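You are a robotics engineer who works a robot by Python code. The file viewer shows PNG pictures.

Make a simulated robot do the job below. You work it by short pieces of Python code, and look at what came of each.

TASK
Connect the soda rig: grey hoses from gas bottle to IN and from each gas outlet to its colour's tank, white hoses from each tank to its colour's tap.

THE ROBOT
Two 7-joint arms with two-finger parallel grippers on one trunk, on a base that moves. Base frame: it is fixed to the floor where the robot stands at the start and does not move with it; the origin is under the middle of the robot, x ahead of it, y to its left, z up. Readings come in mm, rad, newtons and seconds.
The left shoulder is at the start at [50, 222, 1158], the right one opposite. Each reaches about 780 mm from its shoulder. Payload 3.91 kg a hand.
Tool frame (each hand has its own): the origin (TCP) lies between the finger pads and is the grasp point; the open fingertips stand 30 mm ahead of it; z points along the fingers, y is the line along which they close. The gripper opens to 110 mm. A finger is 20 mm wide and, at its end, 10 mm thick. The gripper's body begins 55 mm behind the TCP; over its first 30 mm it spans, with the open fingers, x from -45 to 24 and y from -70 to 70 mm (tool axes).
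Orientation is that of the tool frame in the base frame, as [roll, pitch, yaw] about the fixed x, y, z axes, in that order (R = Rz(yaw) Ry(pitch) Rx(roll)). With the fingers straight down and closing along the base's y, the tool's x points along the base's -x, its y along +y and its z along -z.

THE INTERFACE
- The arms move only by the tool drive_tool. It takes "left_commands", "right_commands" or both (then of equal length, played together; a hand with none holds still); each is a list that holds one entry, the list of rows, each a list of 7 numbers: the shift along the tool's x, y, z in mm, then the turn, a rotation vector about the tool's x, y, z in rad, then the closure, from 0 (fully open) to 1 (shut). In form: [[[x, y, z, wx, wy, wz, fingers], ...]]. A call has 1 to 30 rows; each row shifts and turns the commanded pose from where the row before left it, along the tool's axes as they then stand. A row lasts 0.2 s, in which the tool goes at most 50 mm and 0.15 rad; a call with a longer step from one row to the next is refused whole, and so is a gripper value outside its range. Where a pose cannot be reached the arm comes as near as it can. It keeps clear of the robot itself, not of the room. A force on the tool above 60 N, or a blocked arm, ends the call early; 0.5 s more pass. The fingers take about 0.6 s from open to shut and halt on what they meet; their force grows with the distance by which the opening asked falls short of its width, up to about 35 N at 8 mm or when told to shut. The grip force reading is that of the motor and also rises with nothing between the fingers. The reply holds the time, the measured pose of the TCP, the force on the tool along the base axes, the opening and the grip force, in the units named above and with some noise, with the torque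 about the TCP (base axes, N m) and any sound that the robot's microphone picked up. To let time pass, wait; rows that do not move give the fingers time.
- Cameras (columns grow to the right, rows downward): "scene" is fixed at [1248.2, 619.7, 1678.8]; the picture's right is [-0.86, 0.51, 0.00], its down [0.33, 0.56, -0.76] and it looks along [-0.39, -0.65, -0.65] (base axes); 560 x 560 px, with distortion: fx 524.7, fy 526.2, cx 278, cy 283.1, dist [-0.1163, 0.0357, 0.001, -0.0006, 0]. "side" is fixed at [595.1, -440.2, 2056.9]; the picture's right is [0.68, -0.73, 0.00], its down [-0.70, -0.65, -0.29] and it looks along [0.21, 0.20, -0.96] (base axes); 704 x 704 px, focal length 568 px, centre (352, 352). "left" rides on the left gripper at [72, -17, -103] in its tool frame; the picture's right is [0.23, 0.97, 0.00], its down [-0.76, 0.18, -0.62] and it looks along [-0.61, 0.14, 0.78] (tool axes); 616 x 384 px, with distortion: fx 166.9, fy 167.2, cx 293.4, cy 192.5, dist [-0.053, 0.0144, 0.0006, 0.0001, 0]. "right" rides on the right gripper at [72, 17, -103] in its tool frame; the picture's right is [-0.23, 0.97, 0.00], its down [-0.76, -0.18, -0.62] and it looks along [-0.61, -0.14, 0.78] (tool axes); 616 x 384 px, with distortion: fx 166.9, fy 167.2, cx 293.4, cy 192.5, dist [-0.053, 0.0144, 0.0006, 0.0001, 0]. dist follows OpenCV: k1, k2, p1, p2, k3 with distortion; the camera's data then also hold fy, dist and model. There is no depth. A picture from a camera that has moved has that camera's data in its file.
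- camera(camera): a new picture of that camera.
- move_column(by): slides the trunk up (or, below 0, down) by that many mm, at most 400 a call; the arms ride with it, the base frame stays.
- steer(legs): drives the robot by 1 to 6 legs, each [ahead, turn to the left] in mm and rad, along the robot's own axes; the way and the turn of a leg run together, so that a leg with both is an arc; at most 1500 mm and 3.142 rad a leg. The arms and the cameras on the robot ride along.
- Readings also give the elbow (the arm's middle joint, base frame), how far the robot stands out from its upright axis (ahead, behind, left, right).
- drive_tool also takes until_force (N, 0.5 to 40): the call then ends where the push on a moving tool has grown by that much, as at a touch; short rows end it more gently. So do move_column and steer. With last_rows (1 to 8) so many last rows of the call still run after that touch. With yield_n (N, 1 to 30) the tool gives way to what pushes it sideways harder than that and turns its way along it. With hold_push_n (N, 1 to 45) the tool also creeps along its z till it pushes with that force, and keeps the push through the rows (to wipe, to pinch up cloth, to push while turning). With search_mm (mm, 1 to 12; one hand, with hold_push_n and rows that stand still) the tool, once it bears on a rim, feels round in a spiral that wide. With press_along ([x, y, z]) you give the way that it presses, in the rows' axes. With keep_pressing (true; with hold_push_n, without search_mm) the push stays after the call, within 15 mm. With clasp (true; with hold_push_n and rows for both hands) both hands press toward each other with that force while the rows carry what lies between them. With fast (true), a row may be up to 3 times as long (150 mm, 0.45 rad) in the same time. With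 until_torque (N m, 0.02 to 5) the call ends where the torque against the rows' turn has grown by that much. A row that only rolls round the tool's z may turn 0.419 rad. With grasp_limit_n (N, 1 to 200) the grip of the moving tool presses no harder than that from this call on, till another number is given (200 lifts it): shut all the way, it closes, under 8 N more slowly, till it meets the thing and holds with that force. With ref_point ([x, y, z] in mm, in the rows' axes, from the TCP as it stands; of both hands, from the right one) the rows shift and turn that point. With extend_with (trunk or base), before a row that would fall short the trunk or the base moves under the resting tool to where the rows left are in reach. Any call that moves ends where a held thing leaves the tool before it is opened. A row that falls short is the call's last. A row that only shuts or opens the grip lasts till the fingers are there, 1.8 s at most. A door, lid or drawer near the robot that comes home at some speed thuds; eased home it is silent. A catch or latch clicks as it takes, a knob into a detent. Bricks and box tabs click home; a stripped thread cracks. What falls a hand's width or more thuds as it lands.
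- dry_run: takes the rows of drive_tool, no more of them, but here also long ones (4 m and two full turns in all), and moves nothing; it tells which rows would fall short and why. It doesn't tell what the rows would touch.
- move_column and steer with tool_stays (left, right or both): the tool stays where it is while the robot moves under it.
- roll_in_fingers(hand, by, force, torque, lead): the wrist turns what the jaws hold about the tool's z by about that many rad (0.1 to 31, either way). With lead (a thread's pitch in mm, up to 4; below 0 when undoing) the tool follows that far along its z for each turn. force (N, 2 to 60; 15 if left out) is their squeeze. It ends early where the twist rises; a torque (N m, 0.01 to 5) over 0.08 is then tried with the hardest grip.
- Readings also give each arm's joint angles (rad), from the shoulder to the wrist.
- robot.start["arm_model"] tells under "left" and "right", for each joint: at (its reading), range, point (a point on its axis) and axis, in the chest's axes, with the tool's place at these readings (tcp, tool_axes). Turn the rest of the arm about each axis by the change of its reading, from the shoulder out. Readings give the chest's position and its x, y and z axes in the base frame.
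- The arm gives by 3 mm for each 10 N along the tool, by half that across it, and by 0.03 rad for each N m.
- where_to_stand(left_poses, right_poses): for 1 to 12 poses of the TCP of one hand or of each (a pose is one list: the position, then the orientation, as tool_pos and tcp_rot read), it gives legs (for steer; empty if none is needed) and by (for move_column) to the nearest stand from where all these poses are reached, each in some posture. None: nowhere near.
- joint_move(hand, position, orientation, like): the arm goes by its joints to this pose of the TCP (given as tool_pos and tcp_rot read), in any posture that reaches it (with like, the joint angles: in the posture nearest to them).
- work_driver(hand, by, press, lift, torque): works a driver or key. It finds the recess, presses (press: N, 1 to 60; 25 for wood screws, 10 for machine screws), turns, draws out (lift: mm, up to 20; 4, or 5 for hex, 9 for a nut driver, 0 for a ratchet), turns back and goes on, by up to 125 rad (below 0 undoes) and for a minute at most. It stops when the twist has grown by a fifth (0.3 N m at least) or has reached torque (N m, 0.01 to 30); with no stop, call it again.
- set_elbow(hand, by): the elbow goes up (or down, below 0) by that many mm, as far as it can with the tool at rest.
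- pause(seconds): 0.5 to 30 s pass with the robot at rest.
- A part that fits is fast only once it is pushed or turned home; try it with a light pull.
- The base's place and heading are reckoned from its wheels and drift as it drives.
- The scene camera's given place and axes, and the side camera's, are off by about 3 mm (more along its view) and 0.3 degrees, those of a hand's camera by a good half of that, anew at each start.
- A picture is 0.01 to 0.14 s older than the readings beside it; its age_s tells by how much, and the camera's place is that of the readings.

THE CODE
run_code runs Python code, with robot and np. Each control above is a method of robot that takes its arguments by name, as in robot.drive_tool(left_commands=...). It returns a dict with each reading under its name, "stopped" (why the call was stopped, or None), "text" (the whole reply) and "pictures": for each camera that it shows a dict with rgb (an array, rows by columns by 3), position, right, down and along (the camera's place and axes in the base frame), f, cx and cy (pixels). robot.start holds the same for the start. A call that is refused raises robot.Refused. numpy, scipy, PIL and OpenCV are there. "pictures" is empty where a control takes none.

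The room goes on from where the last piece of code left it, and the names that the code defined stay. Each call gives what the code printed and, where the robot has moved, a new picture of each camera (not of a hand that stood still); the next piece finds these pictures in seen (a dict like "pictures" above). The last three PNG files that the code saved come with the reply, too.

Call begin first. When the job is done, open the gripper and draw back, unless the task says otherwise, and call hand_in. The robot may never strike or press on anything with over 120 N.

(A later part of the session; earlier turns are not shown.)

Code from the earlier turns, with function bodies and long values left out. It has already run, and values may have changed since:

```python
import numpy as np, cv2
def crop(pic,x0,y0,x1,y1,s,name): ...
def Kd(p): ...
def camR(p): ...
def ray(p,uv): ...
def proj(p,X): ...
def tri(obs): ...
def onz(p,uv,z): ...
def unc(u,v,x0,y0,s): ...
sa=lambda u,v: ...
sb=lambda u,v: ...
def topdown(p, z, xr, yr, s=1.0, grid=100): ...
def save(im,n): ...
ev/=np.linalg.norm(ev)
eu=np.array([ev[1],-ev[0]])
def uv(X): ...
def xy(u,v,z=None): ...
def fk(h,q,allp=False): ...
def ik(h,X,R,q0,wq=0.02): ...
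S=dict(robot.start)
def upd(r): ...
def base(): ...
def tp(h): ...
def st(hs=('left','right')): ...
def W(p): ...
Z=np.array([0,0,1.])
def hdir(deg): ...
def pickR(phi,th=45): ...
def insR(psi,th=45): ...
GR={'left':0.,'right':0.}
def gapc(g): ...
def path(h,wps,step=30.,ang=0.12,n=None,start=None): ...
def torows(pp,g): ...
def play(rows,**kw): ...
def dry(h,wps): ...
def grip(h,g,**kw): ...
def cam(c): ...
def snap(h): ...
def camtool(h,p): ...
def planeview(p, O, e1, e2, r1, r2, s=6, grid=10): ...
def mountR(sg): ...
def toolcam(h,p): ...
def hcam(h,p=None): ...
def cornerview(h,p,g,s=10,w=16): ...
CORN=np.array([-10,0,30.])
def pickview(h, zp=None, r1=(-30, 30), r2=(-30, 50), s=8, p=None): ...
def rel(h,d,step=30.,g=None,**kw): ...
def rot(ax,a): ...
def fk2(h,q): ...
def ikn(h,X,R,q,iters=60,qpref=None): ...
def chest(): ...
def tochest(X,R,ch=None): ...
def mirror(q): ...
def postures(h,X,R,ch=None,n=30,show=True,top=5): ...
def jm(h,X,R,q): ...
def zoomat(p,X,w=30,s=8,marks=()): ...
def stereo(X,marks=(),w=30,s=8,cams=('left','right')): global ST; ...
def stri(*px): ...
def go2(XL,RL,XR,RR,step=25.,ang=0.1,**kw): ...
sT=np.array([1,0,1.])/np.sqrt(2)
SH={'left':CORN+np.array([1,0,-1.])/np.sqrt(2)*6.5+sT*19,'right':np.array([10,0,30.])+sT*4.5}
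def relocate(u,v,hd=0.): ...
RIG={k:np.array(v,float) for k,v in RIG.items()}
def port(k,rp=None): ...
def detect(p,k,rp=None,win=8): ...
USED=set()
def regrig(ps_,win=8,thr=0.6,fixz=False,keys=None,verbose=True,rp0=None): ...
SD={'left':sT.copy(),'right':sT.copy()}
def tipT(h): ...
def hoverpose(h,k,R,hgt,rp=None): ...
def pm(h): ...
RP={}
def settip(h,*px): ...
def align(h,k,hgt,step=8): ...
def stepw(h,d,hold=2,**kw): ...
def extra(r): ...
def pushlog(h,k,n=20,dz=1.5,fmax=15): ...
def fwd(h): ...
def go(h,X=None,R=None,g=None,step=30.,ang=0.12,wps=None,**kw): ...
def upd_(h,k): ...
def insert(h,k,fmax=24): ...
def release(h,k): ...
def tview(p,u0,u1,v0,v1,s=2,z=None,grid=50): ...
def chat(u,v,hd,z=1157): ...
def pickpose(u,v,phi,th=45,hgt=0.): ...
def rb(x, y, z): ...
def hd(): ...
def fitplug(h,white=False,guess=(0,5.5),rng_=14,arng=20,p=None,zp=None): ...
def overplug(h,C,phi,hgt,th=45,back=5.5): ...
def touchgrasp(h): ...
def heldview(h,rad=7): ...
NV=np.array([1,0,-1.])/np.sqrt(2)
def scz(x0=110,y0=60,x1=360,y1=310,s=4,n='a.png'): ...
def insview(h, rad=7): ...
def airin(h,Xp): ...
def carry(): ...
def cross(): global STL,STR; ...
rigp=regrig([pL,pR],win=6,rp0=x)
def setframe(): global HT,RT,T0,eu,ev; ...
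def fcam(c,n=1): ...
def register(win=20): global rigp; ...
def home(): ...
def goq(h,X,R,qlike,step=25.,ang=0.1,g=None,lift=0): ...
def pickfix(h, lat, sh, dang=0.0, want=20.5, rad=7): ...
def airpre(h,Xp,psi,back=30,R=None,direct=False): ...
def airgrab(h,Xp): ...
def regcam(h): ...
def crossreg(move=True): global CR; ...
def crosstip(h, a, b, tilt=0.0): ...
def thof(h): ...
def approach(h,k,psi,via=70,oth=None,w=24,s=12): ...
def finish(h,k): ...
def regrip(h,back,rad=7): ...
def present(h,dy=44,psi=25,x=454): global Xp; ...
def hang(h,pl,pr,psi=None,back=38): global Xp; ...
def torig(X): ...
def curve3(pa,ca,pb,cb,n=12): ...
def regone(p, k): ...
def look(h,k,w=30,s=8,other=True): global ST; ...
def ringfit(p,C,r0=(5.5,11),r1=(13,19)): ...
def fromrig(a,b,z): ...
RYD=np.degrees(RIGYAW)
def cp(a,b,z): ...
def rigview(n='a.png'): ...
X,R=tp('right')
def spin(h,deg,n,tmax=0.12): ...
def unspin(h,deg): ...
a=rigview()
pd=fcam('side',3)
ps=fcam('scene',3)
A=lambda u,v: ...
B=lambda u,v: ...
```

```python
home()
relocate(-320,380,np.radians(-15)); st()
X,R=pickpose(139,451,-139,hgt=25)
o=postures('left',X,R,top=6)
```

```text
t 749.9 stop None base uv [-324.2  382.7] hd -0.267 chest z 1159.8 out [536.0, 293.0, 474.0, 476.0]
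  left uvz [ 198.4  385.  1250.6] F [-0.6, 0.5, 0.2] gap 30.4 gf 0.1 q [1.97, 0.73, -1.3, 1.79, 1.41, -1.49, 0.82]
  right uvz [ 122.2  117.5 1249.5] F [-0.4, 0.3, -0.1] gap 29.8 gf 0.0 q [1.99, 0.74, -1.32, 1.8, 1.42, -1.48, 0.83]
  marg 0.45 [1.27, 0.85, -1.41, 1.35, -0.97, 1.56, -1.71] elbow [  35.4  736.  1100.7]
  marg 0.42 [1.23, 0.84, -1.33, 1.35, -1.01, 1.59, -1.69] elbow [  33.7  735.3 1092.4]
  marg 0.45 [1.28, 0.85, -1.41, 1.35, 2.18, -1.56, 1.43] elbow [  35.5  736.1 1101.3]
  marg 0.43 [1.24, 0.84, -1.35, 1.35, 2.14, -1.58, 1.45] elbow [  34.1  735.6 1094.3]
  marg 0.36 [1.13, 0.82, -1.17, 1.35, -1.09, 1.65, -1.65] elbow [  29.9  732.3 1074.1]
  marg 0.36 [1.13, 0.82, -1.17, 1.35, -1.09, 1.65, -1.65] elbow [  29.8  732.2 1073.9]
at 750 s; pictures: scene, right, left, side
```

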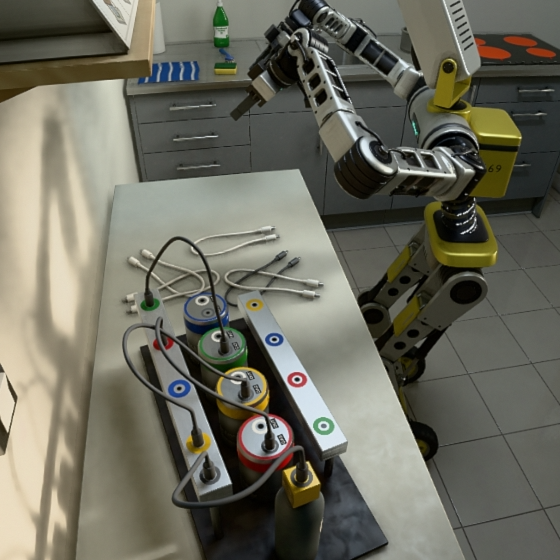

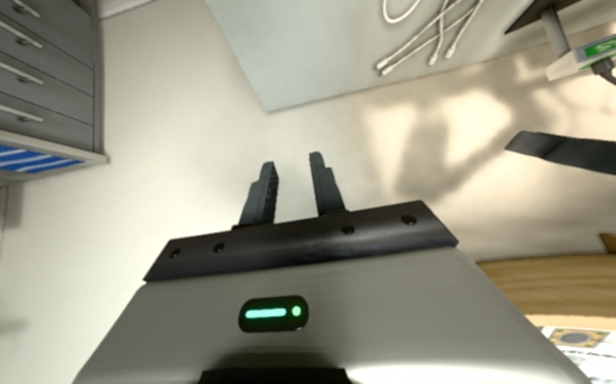

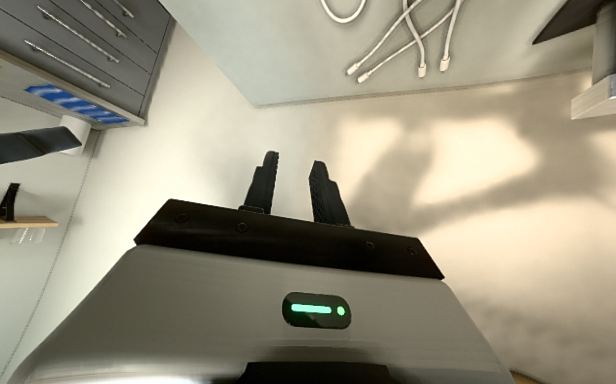

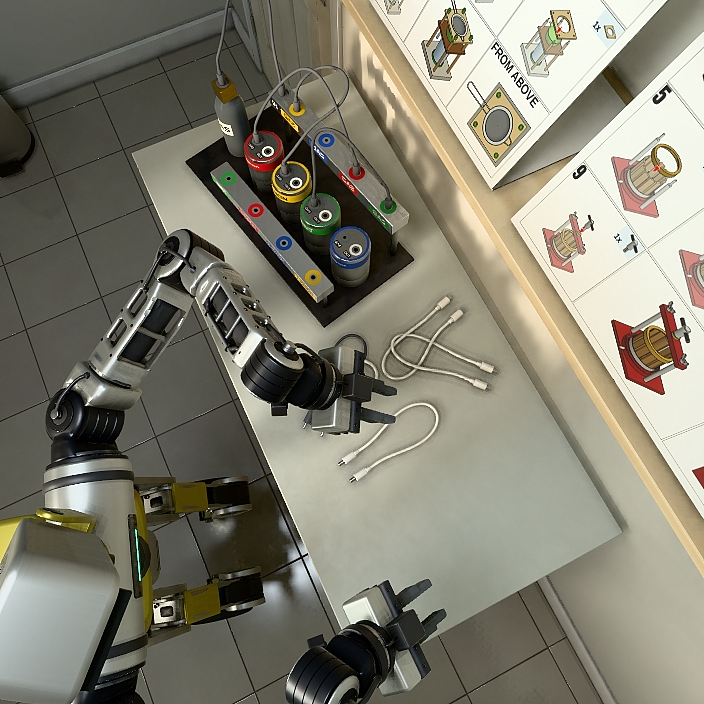

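```python
goq('left',X+Z*140,R,[1.45,0.85,-1.5,1.35,2.0,-1.6,1.5],g=gapc(34)); st(['left']); print(uv(S['left_elbow']))
go('left',X,R,step=15,until_force=10); st(['left']); print(uv(S['left_elbow']))
save(pickview('left',r1=(-50,50),r2=(-35,60),s=6),'a.png')
```

```text
t 755.3 stop None base uv [-324.3  382.6] hd -0.267 chest z 1161.8 out [570.0, 293.0, 502.0, 476.0]
  left uvz [ 153.   461.7 1073.8] F [0.3, -0.3, 0.8] gap 34.6 gf 0.0 q [1.52, 0.87, -1.34, 1.39, 2.3, -1.75, 1.66]
[  43.3  736.7 1157.8]
t 761.3 stop None base uv [-324.2  382.7] hd -0.267 chest z 1158.4 out [567.0, 293.0, 497.0, 475.0]
  left uvz [153.6 467.  932.1] F [0.0, -0.1, -0.2] gap 34.6 gf 0.1 q [1.3, 0.86, -1.45, 1.35, 2.2, -1.55, 1.42]
[  34.6  735.2 1106.1]
at 761 s; pictures: scene, left, side, a.png
```

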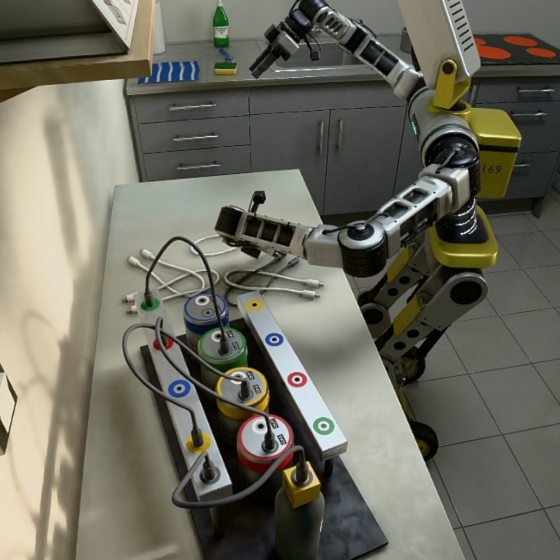

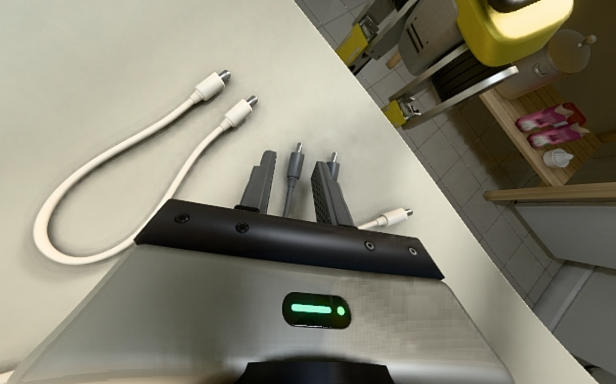

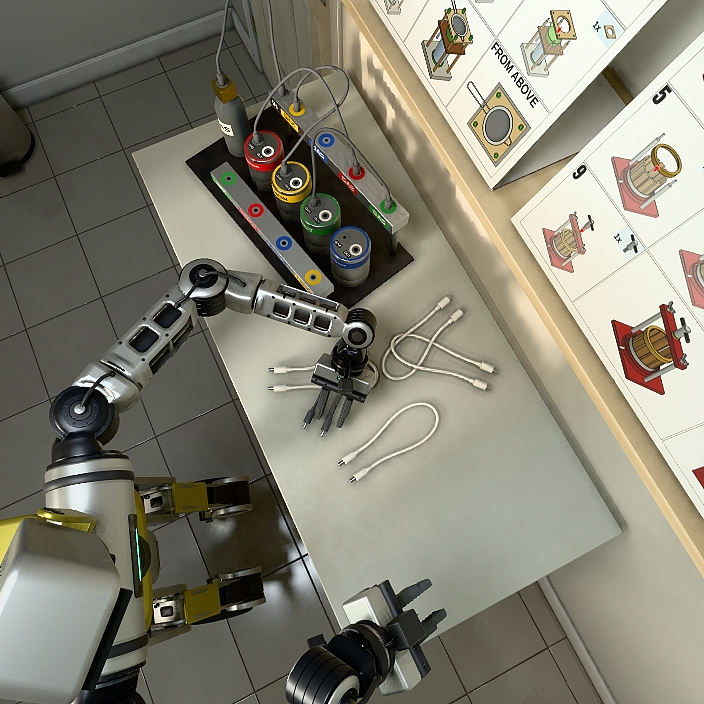

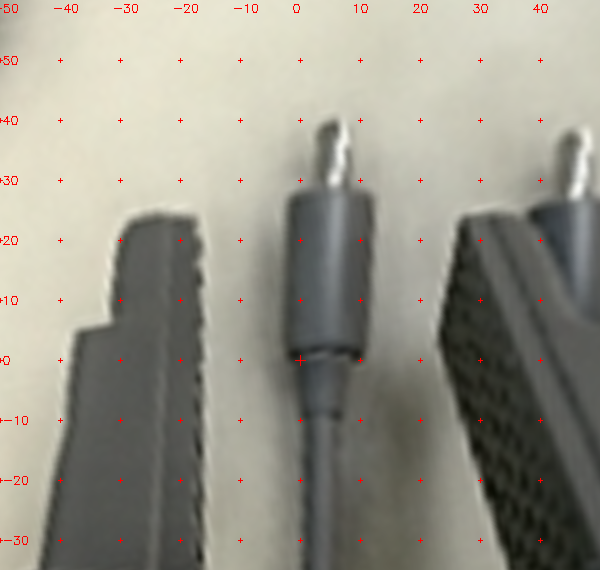

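```python
pickfix('left',5.2,28.3,dang=-2,want=21.3)
X,R=tp('left')
go('left',wps=[(W([185,460,1020]),R),(W([215,450,1130]),R)],step=10); st(['left'])
scz(150,130,380,360,4,'b.png')
```

```text
touch corner z 880.2 [-0.1, 0.3, 0.8]
gap 13.8 [0.2, 0.6, -0.3]
t 772.3 stop None base uv [-324.3  382.6] hd -0.267 chest z 1155.1 out [634.0, 293.0, 434.0, 475.0]
  left uvz [ 214.6  449.4 1129.2] F [-0.4, -0.4, -0.2] gap 13.8 gf 34.9 q [1.68, 0.59, -1.34, 0.87, 2.27, -2.0, 1.53]
at 773 s; pictures: scene, left, side, a.png, b.png
```

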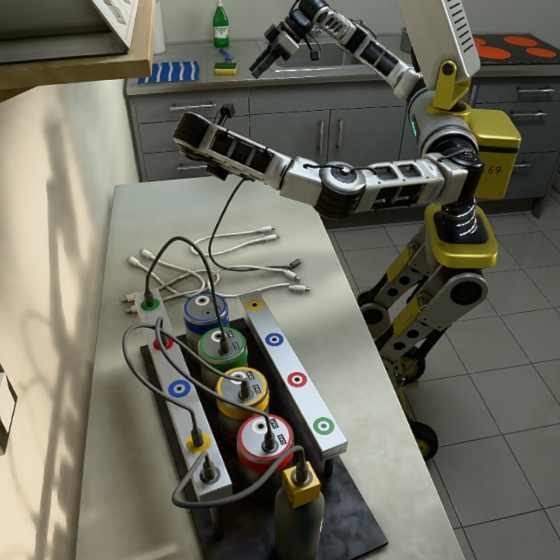

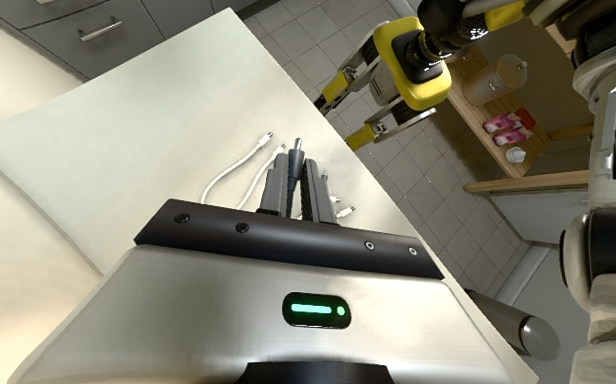

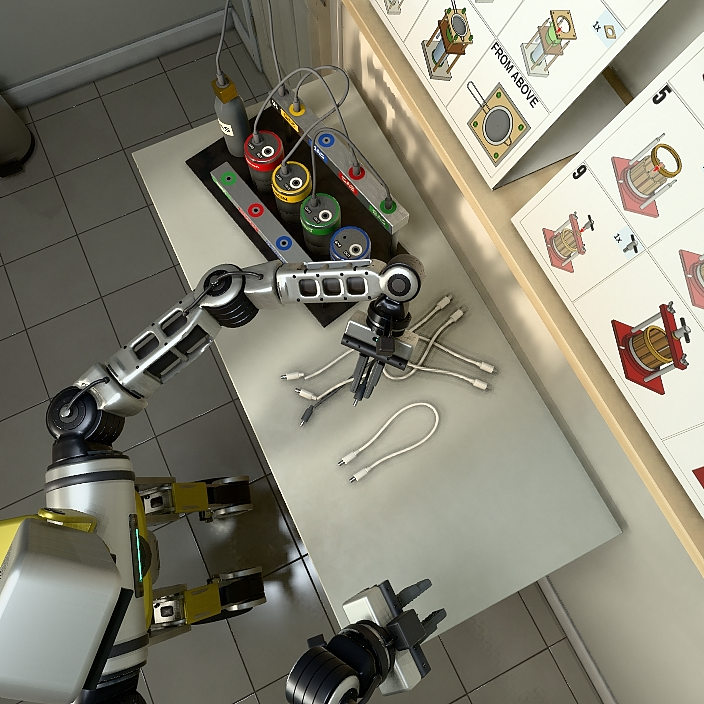

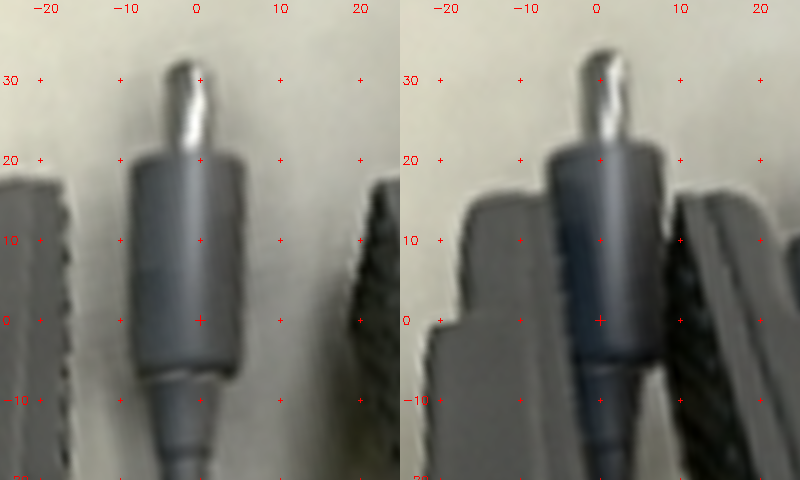

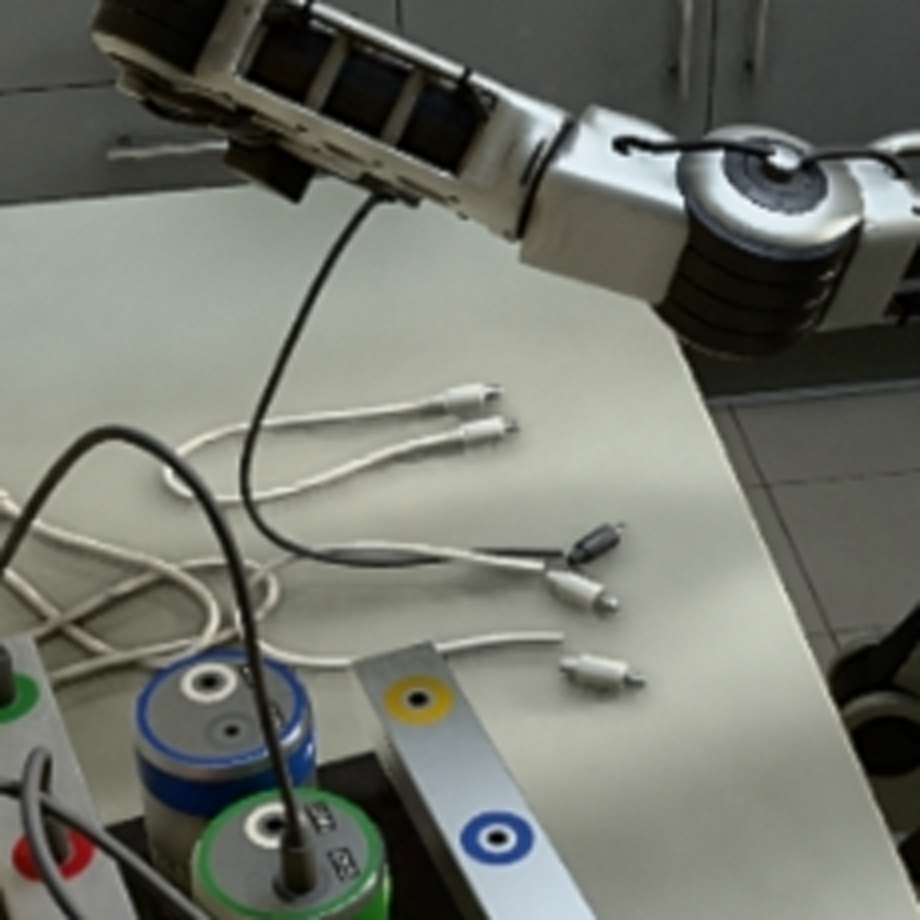

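```python
SH['left']=CORN+NV*6.5+sT*20.5+np.array([0,0.5,0]); SD['left']=sT.copy()
go('left',W([190,420,1230]),pickR(-110),step=6,ang=0.04); upd(robot.pause(seconds=1)); st(['left'])
a=cam('scene')['rgb'][120:330,160:340]
goq('left',W([160,400,1320]),insR(-50),[2.0,0.5,-1.3,1.4,1.7,-1.6,0.7],step=6,ang=0.05); upd(robot.pause(seconds=3)); st(['left'])
b=cam('scene')['rgb'][120:330,160:340]
save(cv2.resize(np.hstack([a,b]),None,fx=3.2,fy=3.2,interpolation=cv2.INTER_CUBIC),'a.png')
```

```text
t 778.4 stop None base uv [-324.3  382.6] hd -0.267 chest z 1154.7 out [550.0, 293.0, 478.0, 475.0]
  left uvz [ 190.2  419.6 1230. ] F [-0.1, -0.9, 0.5] gap 13.8 gf 35.0 q [1.86, 0.76, -1.31, 1.23, 2.33, -1.64, 2.22]
t 793.4 stop None base uv [-324.3  382.6] hd -0.267 chest z 1158.3 out [535.0, 293.0, 486.0, 476.0]
  left uvz [ 159.3  400.3 1320.2] F [-0.1, 0.3, -0.7] gap 13.8 gf 35.3 q [2.03, 0.76, -1.13, 1.67, 1.7, -1.54, 0.44]
at 794 s; pictures: scene, left, side, a.png
```

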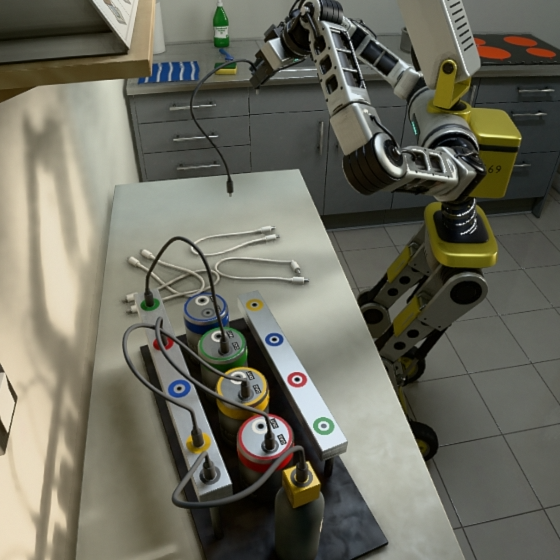

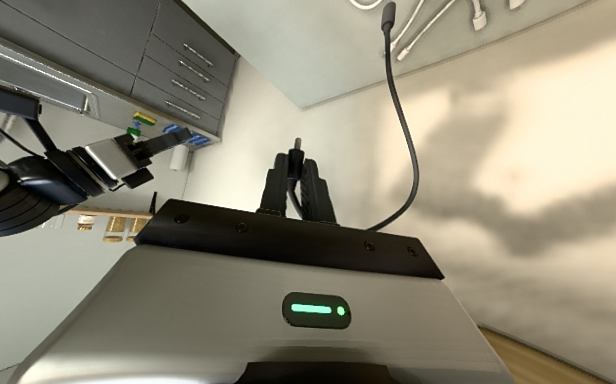

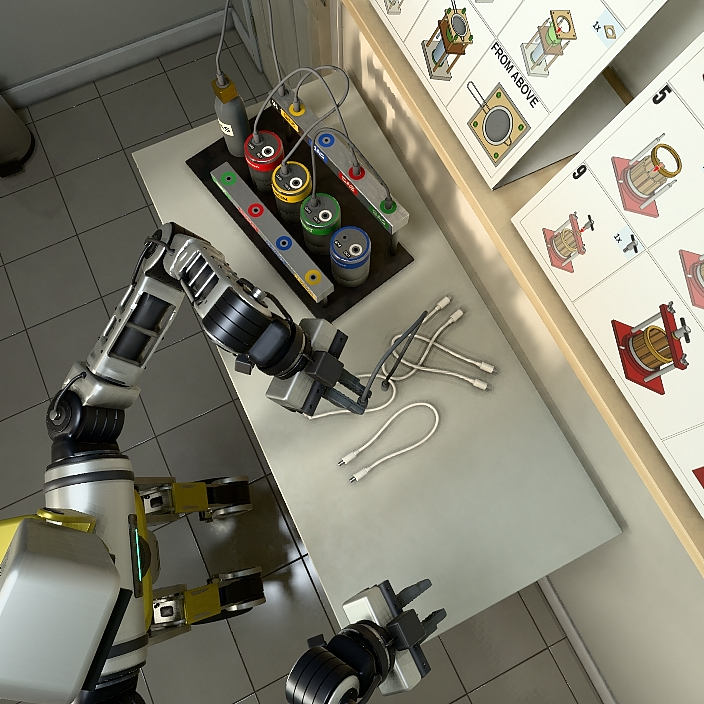

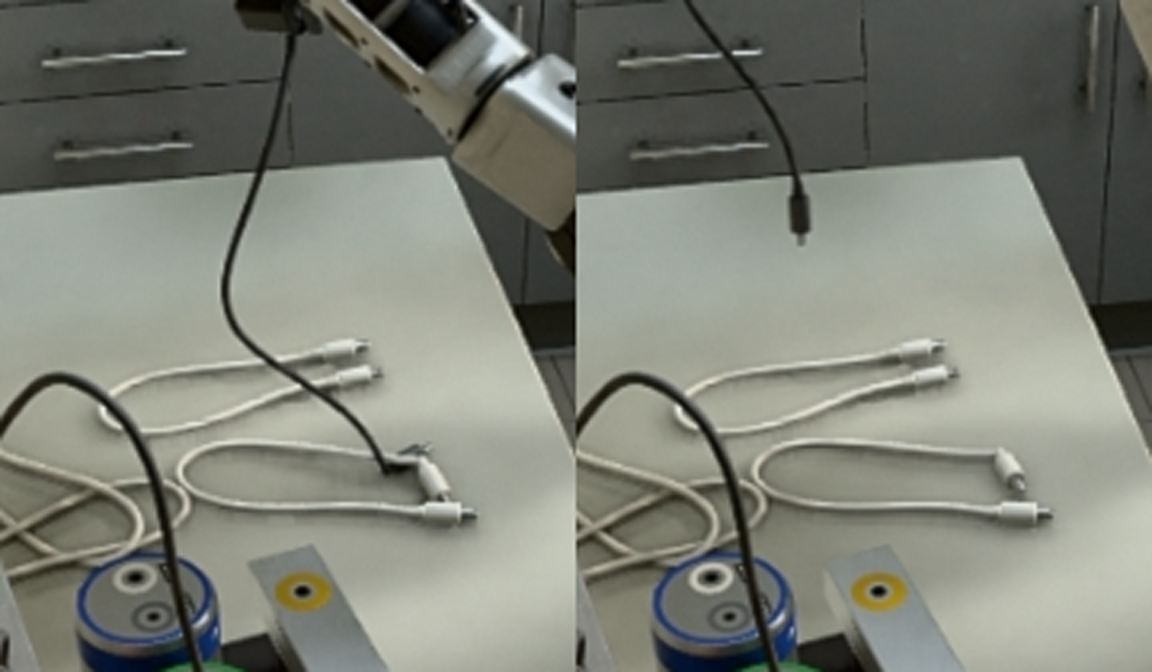

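```python
go('left',rb(490,-20,1310),insR(hd()-32),step=10,ang=0.05)
go('right',rb(460,-200,1080),insR(hd()+25),g=gapc(50)); upd(robot.pause(seconds=12)); st()
```

```text
t 815.8 stop None base uv [-324.3  382.6] hd -0.267 chest z 1156.0 out [523.0, 293.0, 357.0, 556.0]
  left uvz [ 143.1  234.5 1309.4] F [-0.5, 0.7, 0.7] gap 13.8 gf 35.1 q [2.08, 0.29, -1.25, 1.43, 1.52, -1.46, 0.68]
  right uvz [  65.6   67.2 1081.6] F [0.5, -0.5, 0.3] gap 50.3 gf 0.0 q [1.63, 1.2, -1.41, 2.22, 1.25, -1.08, 0.67]
at 816 s; pictures: scene, right, left, side
```

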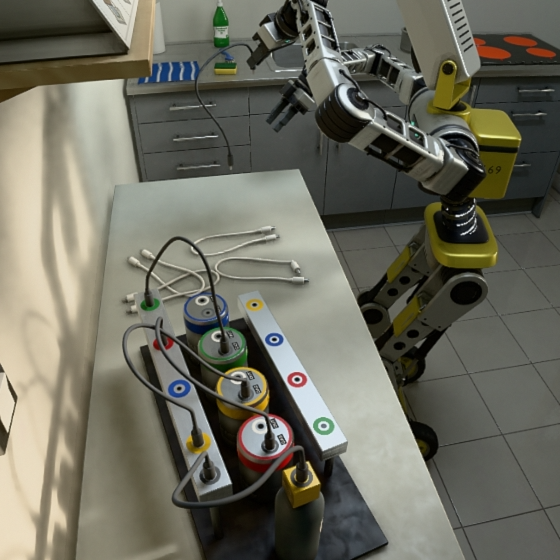

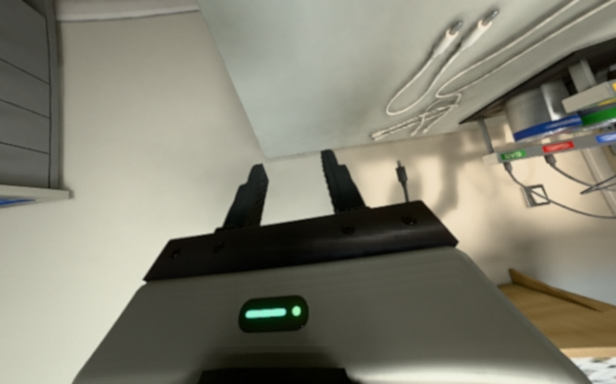

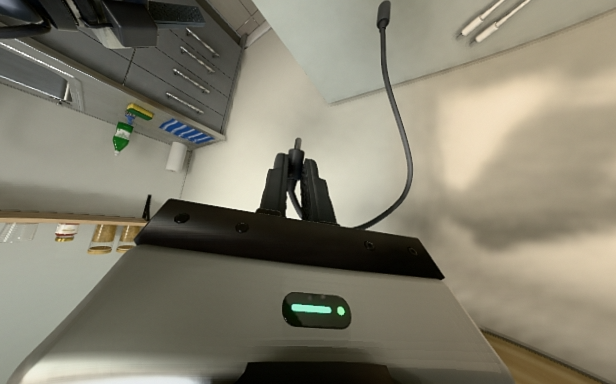

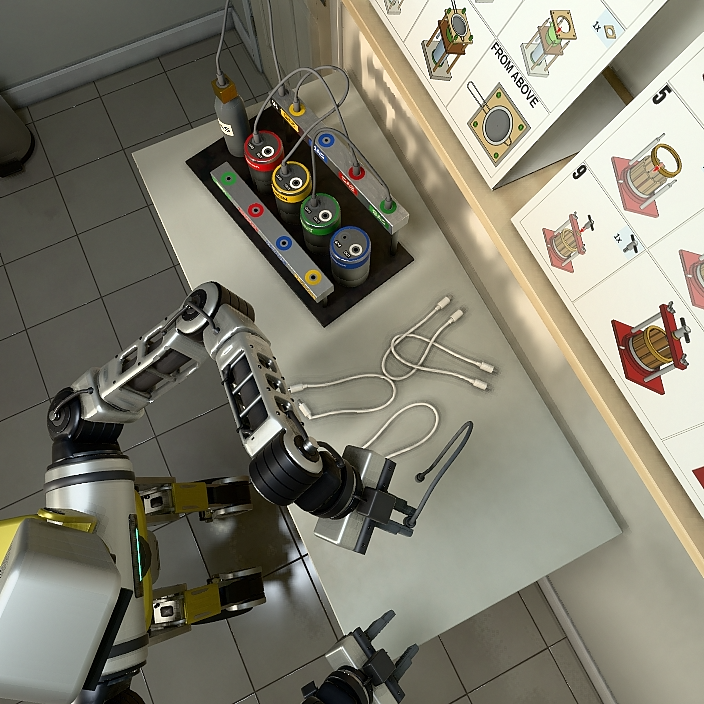

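```python
hang('right',(384,14),(402,174),psi=hd()+65)
```

```text
[ 226.3  268.2 1066.6] [0.6 0.6]
t 823.1 stop None base uv [-324.3  382.6] hd -0.267 chest z 1162.7 out [583.0, 293.0, 359.0, 428.0]
  right uvz [ 192.9  229.6 1085.1] F [0.3, 0.6, 0.4] gap 50.3 gf 0.1 q [1.56, 0.55, -1.37, 1.55, 1.68, -0.99, -0.17]
at 824 s; pictures: scene, right, side, a.png
```

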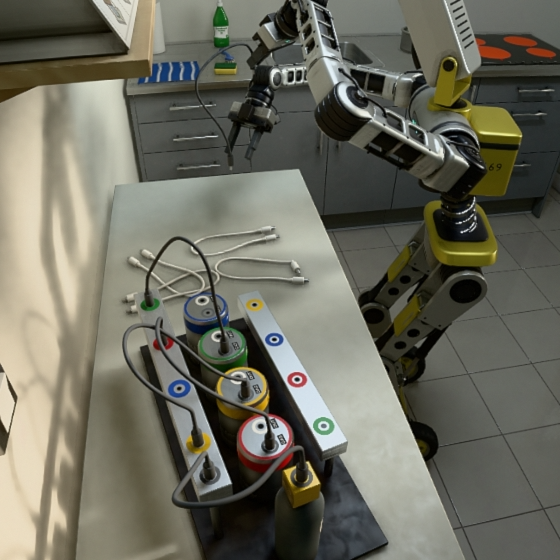

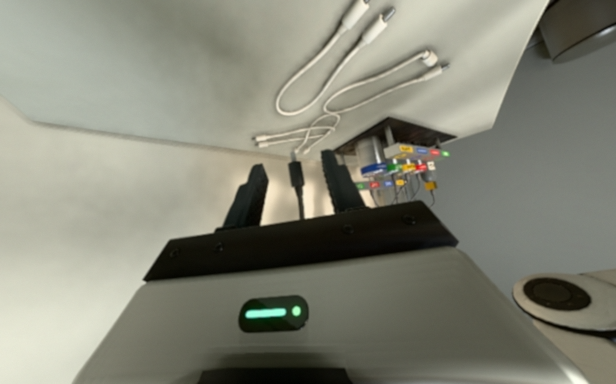

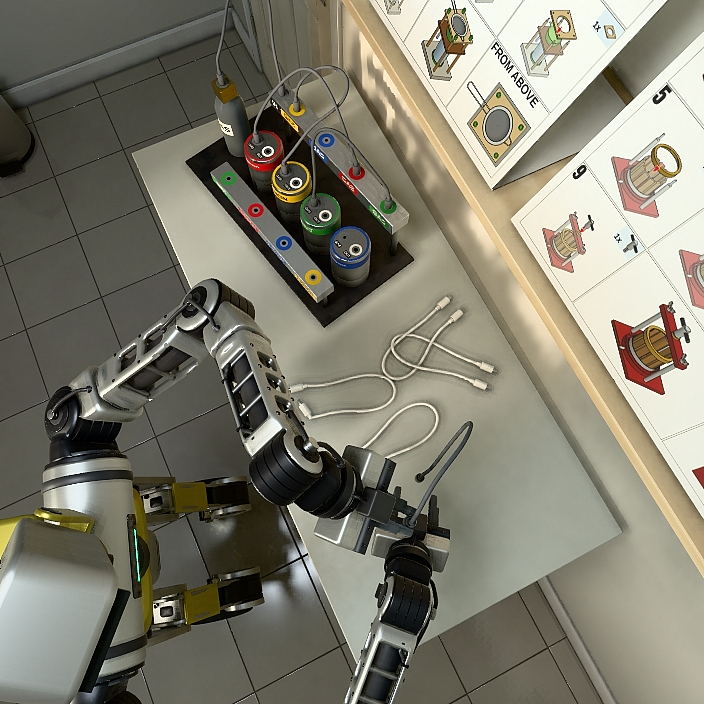

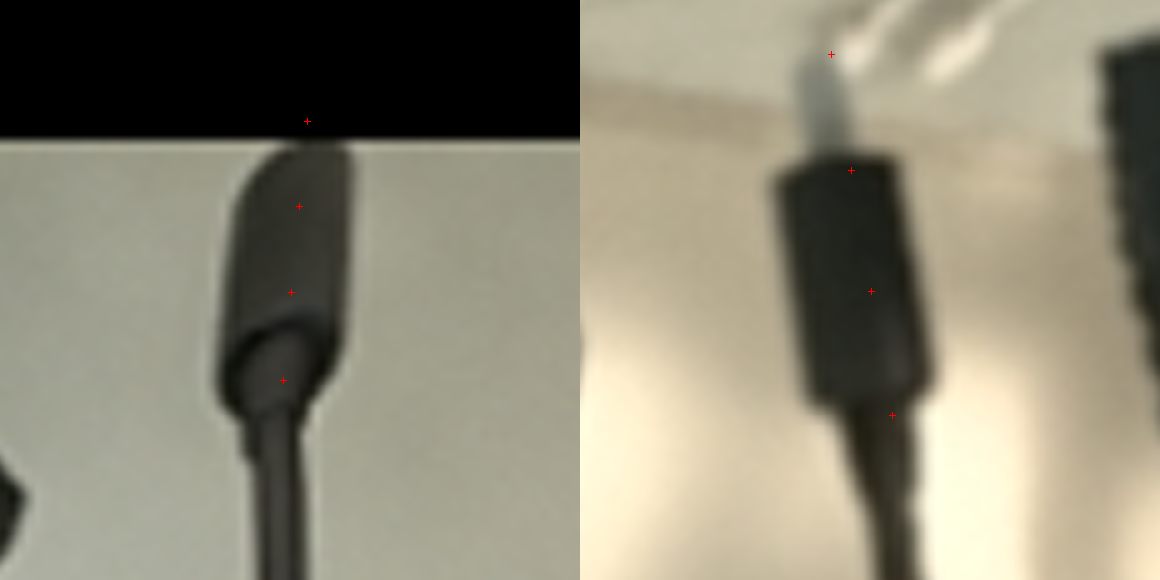

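```python
Xp,e=stri((286,285),(853,283));print(uv(Xp),e)
airgrab('right',Xp)
go2(rb(490,110,1310),insR(hd()-25),rb(520,-110,1120),insR(hd()+40),step=15)
go2(rb(450,80,1260),insR(hd()-30),rb(450,-80,1260),insR(hd()+30),step=20)
relocate(-315,900)
go2(rb(440,70,1220),insR(hd()-38),rb(440,-70,1220),insR(hd()+38),step=20)
def coarse():
    # find the odometry drift by trying shifted starts
    global rigp
    pL=hcam('left');pR=hcam('right');best=None
    for du,dv in [(0,0),(0,-25),(-25,-25),(-25,0),(0,25),(25,0),(25,-25),(-25,25),(25,25)]:
        r0=rigp.copy(); r0[:2]+=du*eu+dv*ev
        ds=[d for p in(pL,pR) for k in RIG if k not in USED and k[1:]!='g' for d in [detect(p,k,r0,15)] if d and d[1]>0.8]
        if best is None or len(ds)>best[0]: best=(len(ds),r0,ds)
        if len(ds)>=8: break
    print('coarse',best[0]); rigp=best[1]; rigp[:2]+=np.median([d[2][:2] for d in best[2]],0)
coarse(); register(10); crossreg(False); st()
```

```text
[ 227.   267.1 1065.1] [np.float64(0.6887268117530848), np.float64(0.6887268117531278)]
gap 12.7
coarse 8
rig moved in odometry by [ -9.1 -12.9] -1.5 z 1014.6
base [-318.9  897.6] 2.2
t 848.1 stop None base uv [-318.9  897.6] hd 0.038 chest z 1157.3 out [472.0, 293.0, 474.0, 475.0]
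  left uvz [ 117.8  984.5 1219.9] F [0.5, 0.1, -0.3] gap 13.8 gf 34.8 q [1.85, 0.73, -1.18, 1.99, 1.52, -1.39, 0.68]
  right uvz [ 122.   844.  1220.5] F [0.2, 0.0, -0.1] gap 12.7 gf 35.3 q [1.92, 0.74, -1.27, 1.99, 1.56, -1.32, 0.68]
at 848 s; pictures: scene, right, left, side, b.png, a.png
```

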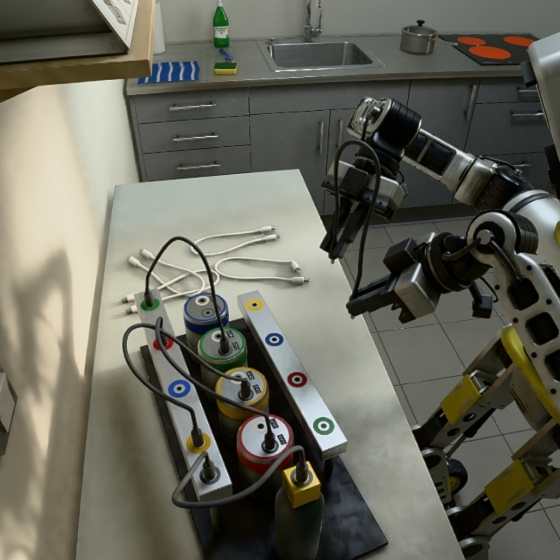

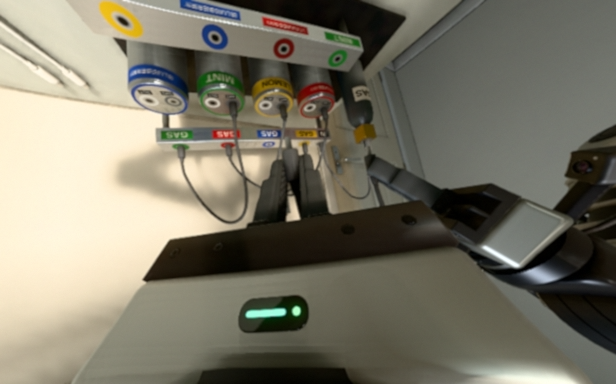

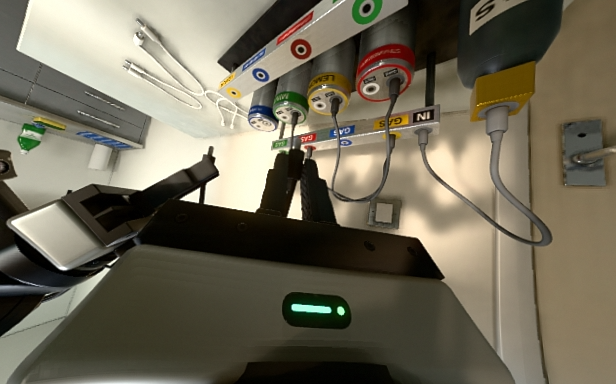

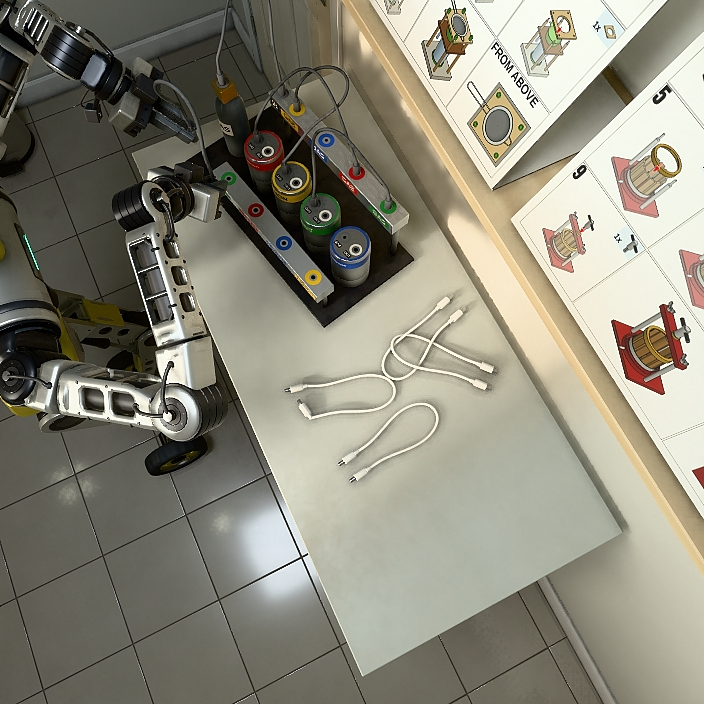

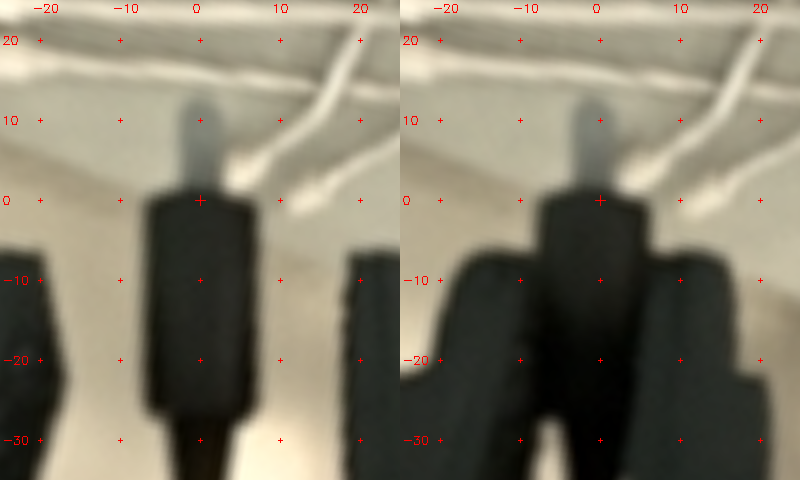

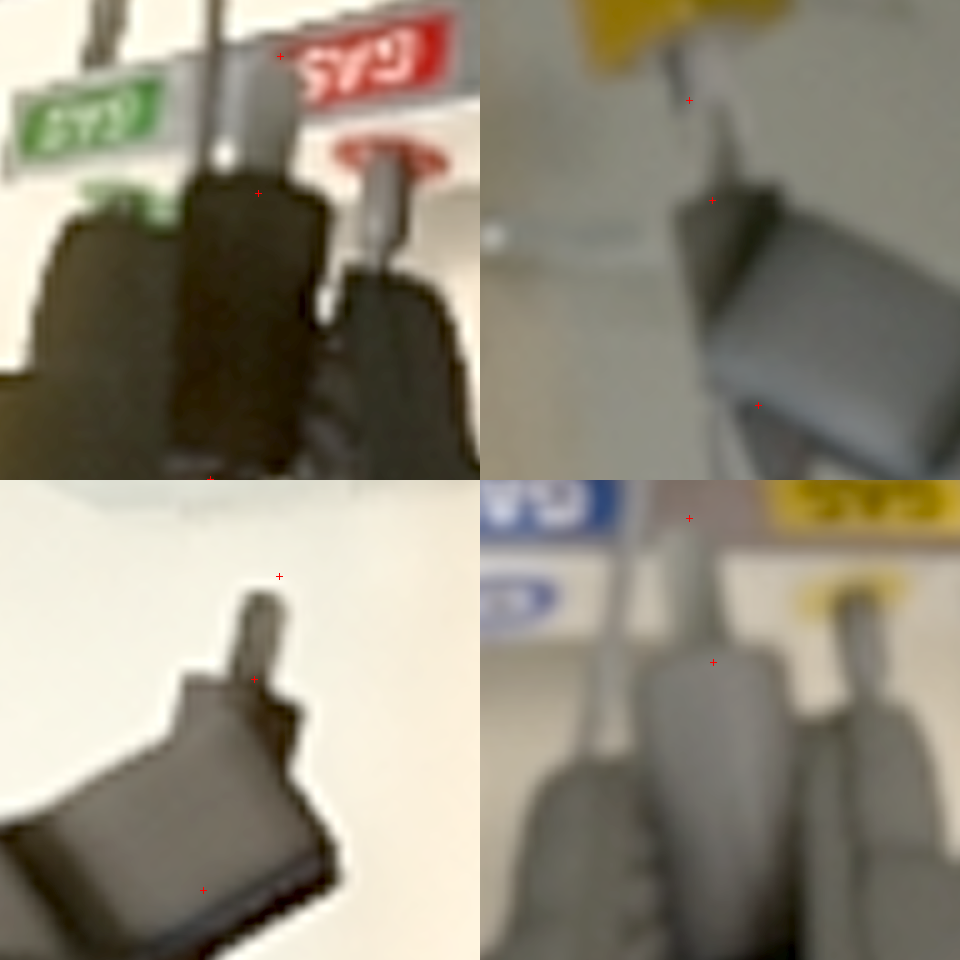

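```python
crosstip('left',(277,58),(712,98),tilt=2); crosstip('right',(267,593),(686,527))
R=insR(RYD,thof('left'))
def tpz(h,R,a,b,z): return fromrig(a,b,z)-R@tipT(h)
Rr_=insR(RYD+28)
go2(tpz('left',R,-50,18,1110),R,tpz('right',Rr_,-50,-190,1150),Rr_,step=15,ang=0.08)
look('left','Yo',other=False)
go('left',wps=[(tpz('left',R,10,18,1072),R),(tpz('left',R,92,20,1068),R)],step=5,until_force=8); print(S['left_ft_force'])
a=rigview()
go('left',tpz('left',R,95,50,1067),R,step=4,until_force=8); print(S['left_ft_force'])
save(look('left','gB',w=24,s=12),'a.png'); save(a,'b.png'); st()
```

```text
left tip shift: along -1.1 lateral -0.7 depth 2.5 [0.3 0.3]
right tip shift: along -1.9 lateral -0.4 depth 1.1 [0.5 0.5]
tip-port fwd -50.2 left -16.3 up 94.3  rig [ 301.7  888.9 1015.7] ['gB', 'Ro', 'Yo', 'Go', 'Bg', 'Bo']
[-0.4, -0.3, 0.3]
[0.5, -0.3, -0.1]
tip-port fwd -4.9 left -2.7 up 14.2  rig [ 303.1  890.  1014.6] ['gB']
   other [ 302.7  888.2 1016.7] ['tG', 'Ro', 'Yo', 'Go', 'Bg', 'Bo']
t 861.2 stop None base uv [-318.9  897.6] hd 0.038 chest z 1157.4 out [714.0, 293.0, 293.0, 497.0]
  left uvz [ 362.6  952.1 1115.2] F [0.5, -0.3, -0.1] gap 13.8 gf 34.9 q [1.75, 0.02, -1.58, 0.86, 0.99, -1.28, 1.11]
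  right uvz [ 286.6  682.2 1194.3] F [0.4, 0.7, -0.6] gap 12.7 gf 34.9 q [1.74, 0.84, -1.25, 1.33, 1.7, -1.26, -0.15]
at 862 s; pictures: scene, right, left, side, a.png, b.png
```

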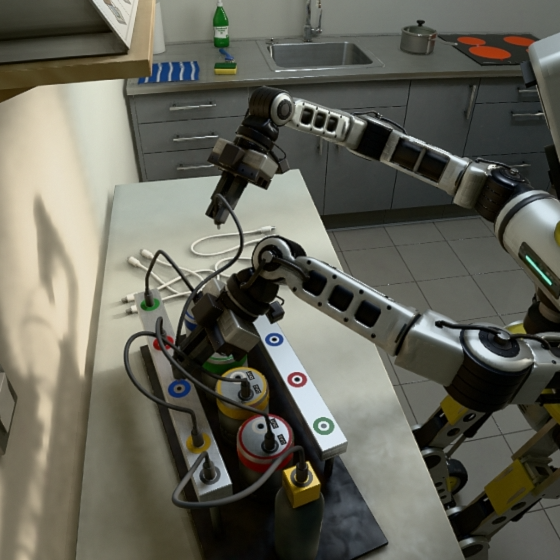

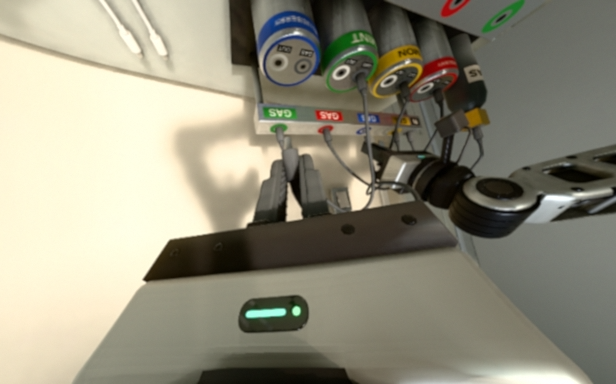

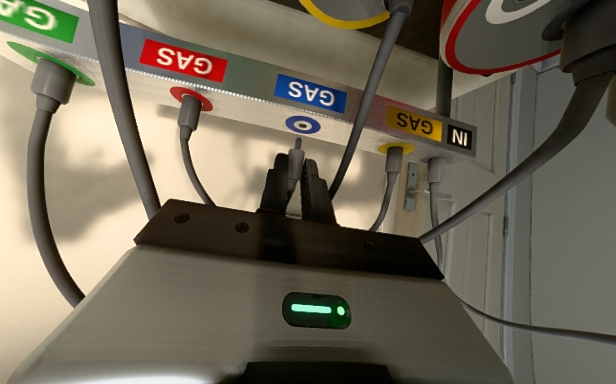

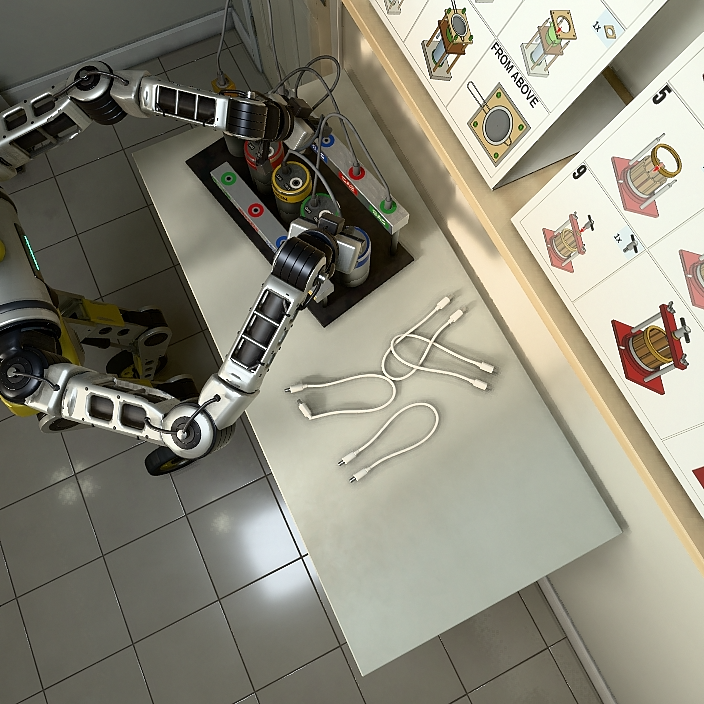

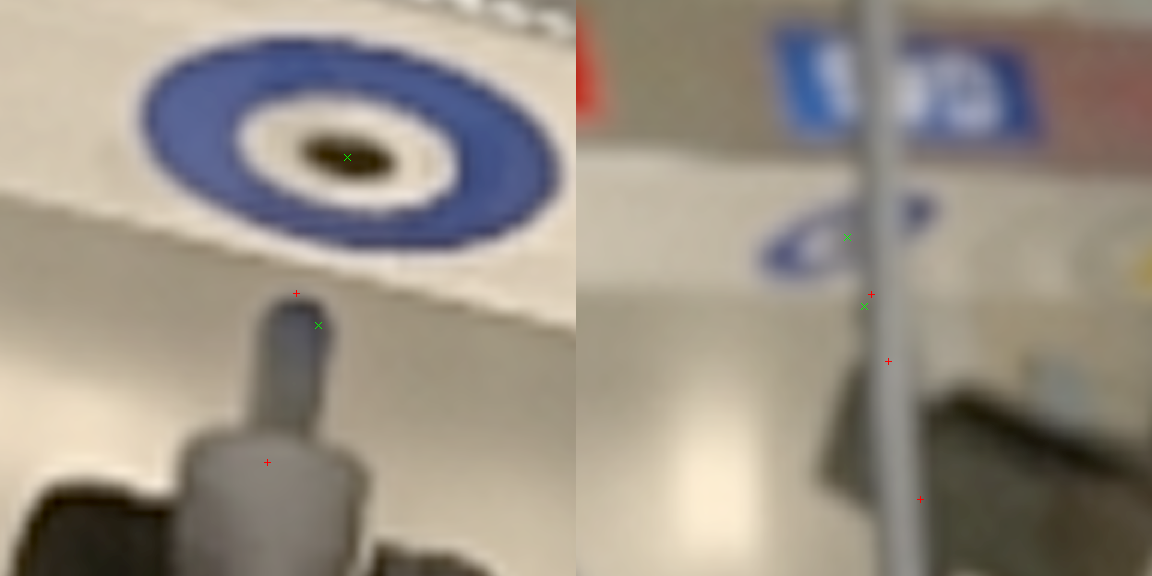

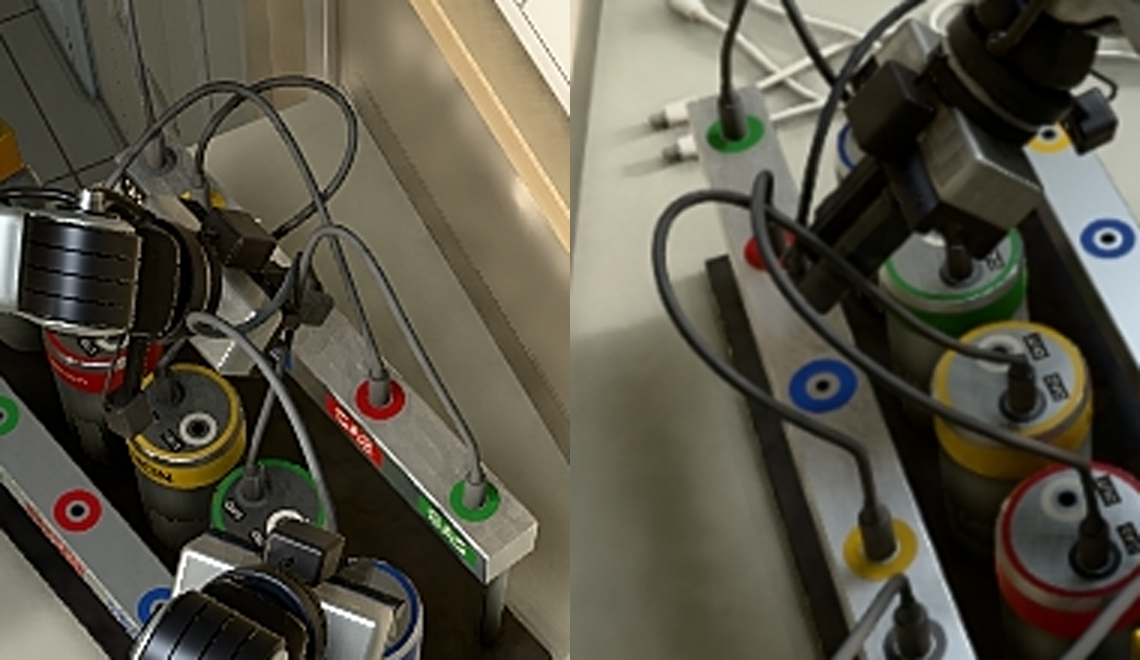

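```python
q=CR['left'][0][0]; print([np.round(ringfit(q,port(k)),2).tolist() for k in('tG','tR','tB','gB')])
q=CR['right'][1][0]; print([np.round(ringfit(q,port(k)),2).tolist() for k in('tY','tR','tB','gB')])
align('left','gB',7,step=3)
a=look('left','gB',w=24,s=12)
p=ST[0][0]; C=port('gB',RP['left']); print([np.round(ringfit(hcam('left'),C),2).tolist() for i in range(3)],np.linalg.norm(p['position']-C))
save(a,'a.png')
```

```text
[[8.74, 16.88], [9.25, 16.81], [9.11, 16.67], [8.68, 16.11]]
[[9.69, 16.42], [9.49, 16.18], [9.25, 16.46], [8.53, 15.8]]
tip-port fwd -0.4 left -0.4 up 7.5  rig [ 302.6  890.3 1014.6] ['gB']
   other [ 302.7  888.2 1016.7] ['tG', 'Ro', 'Yo', 'Go', 'Bg', 'Bo']
[[8.74, 17.12], [8.8, 17.09], [8.82, 17.09]] 163.22962286112391
at 869 s; pictures: scene, left, side, a.png
```

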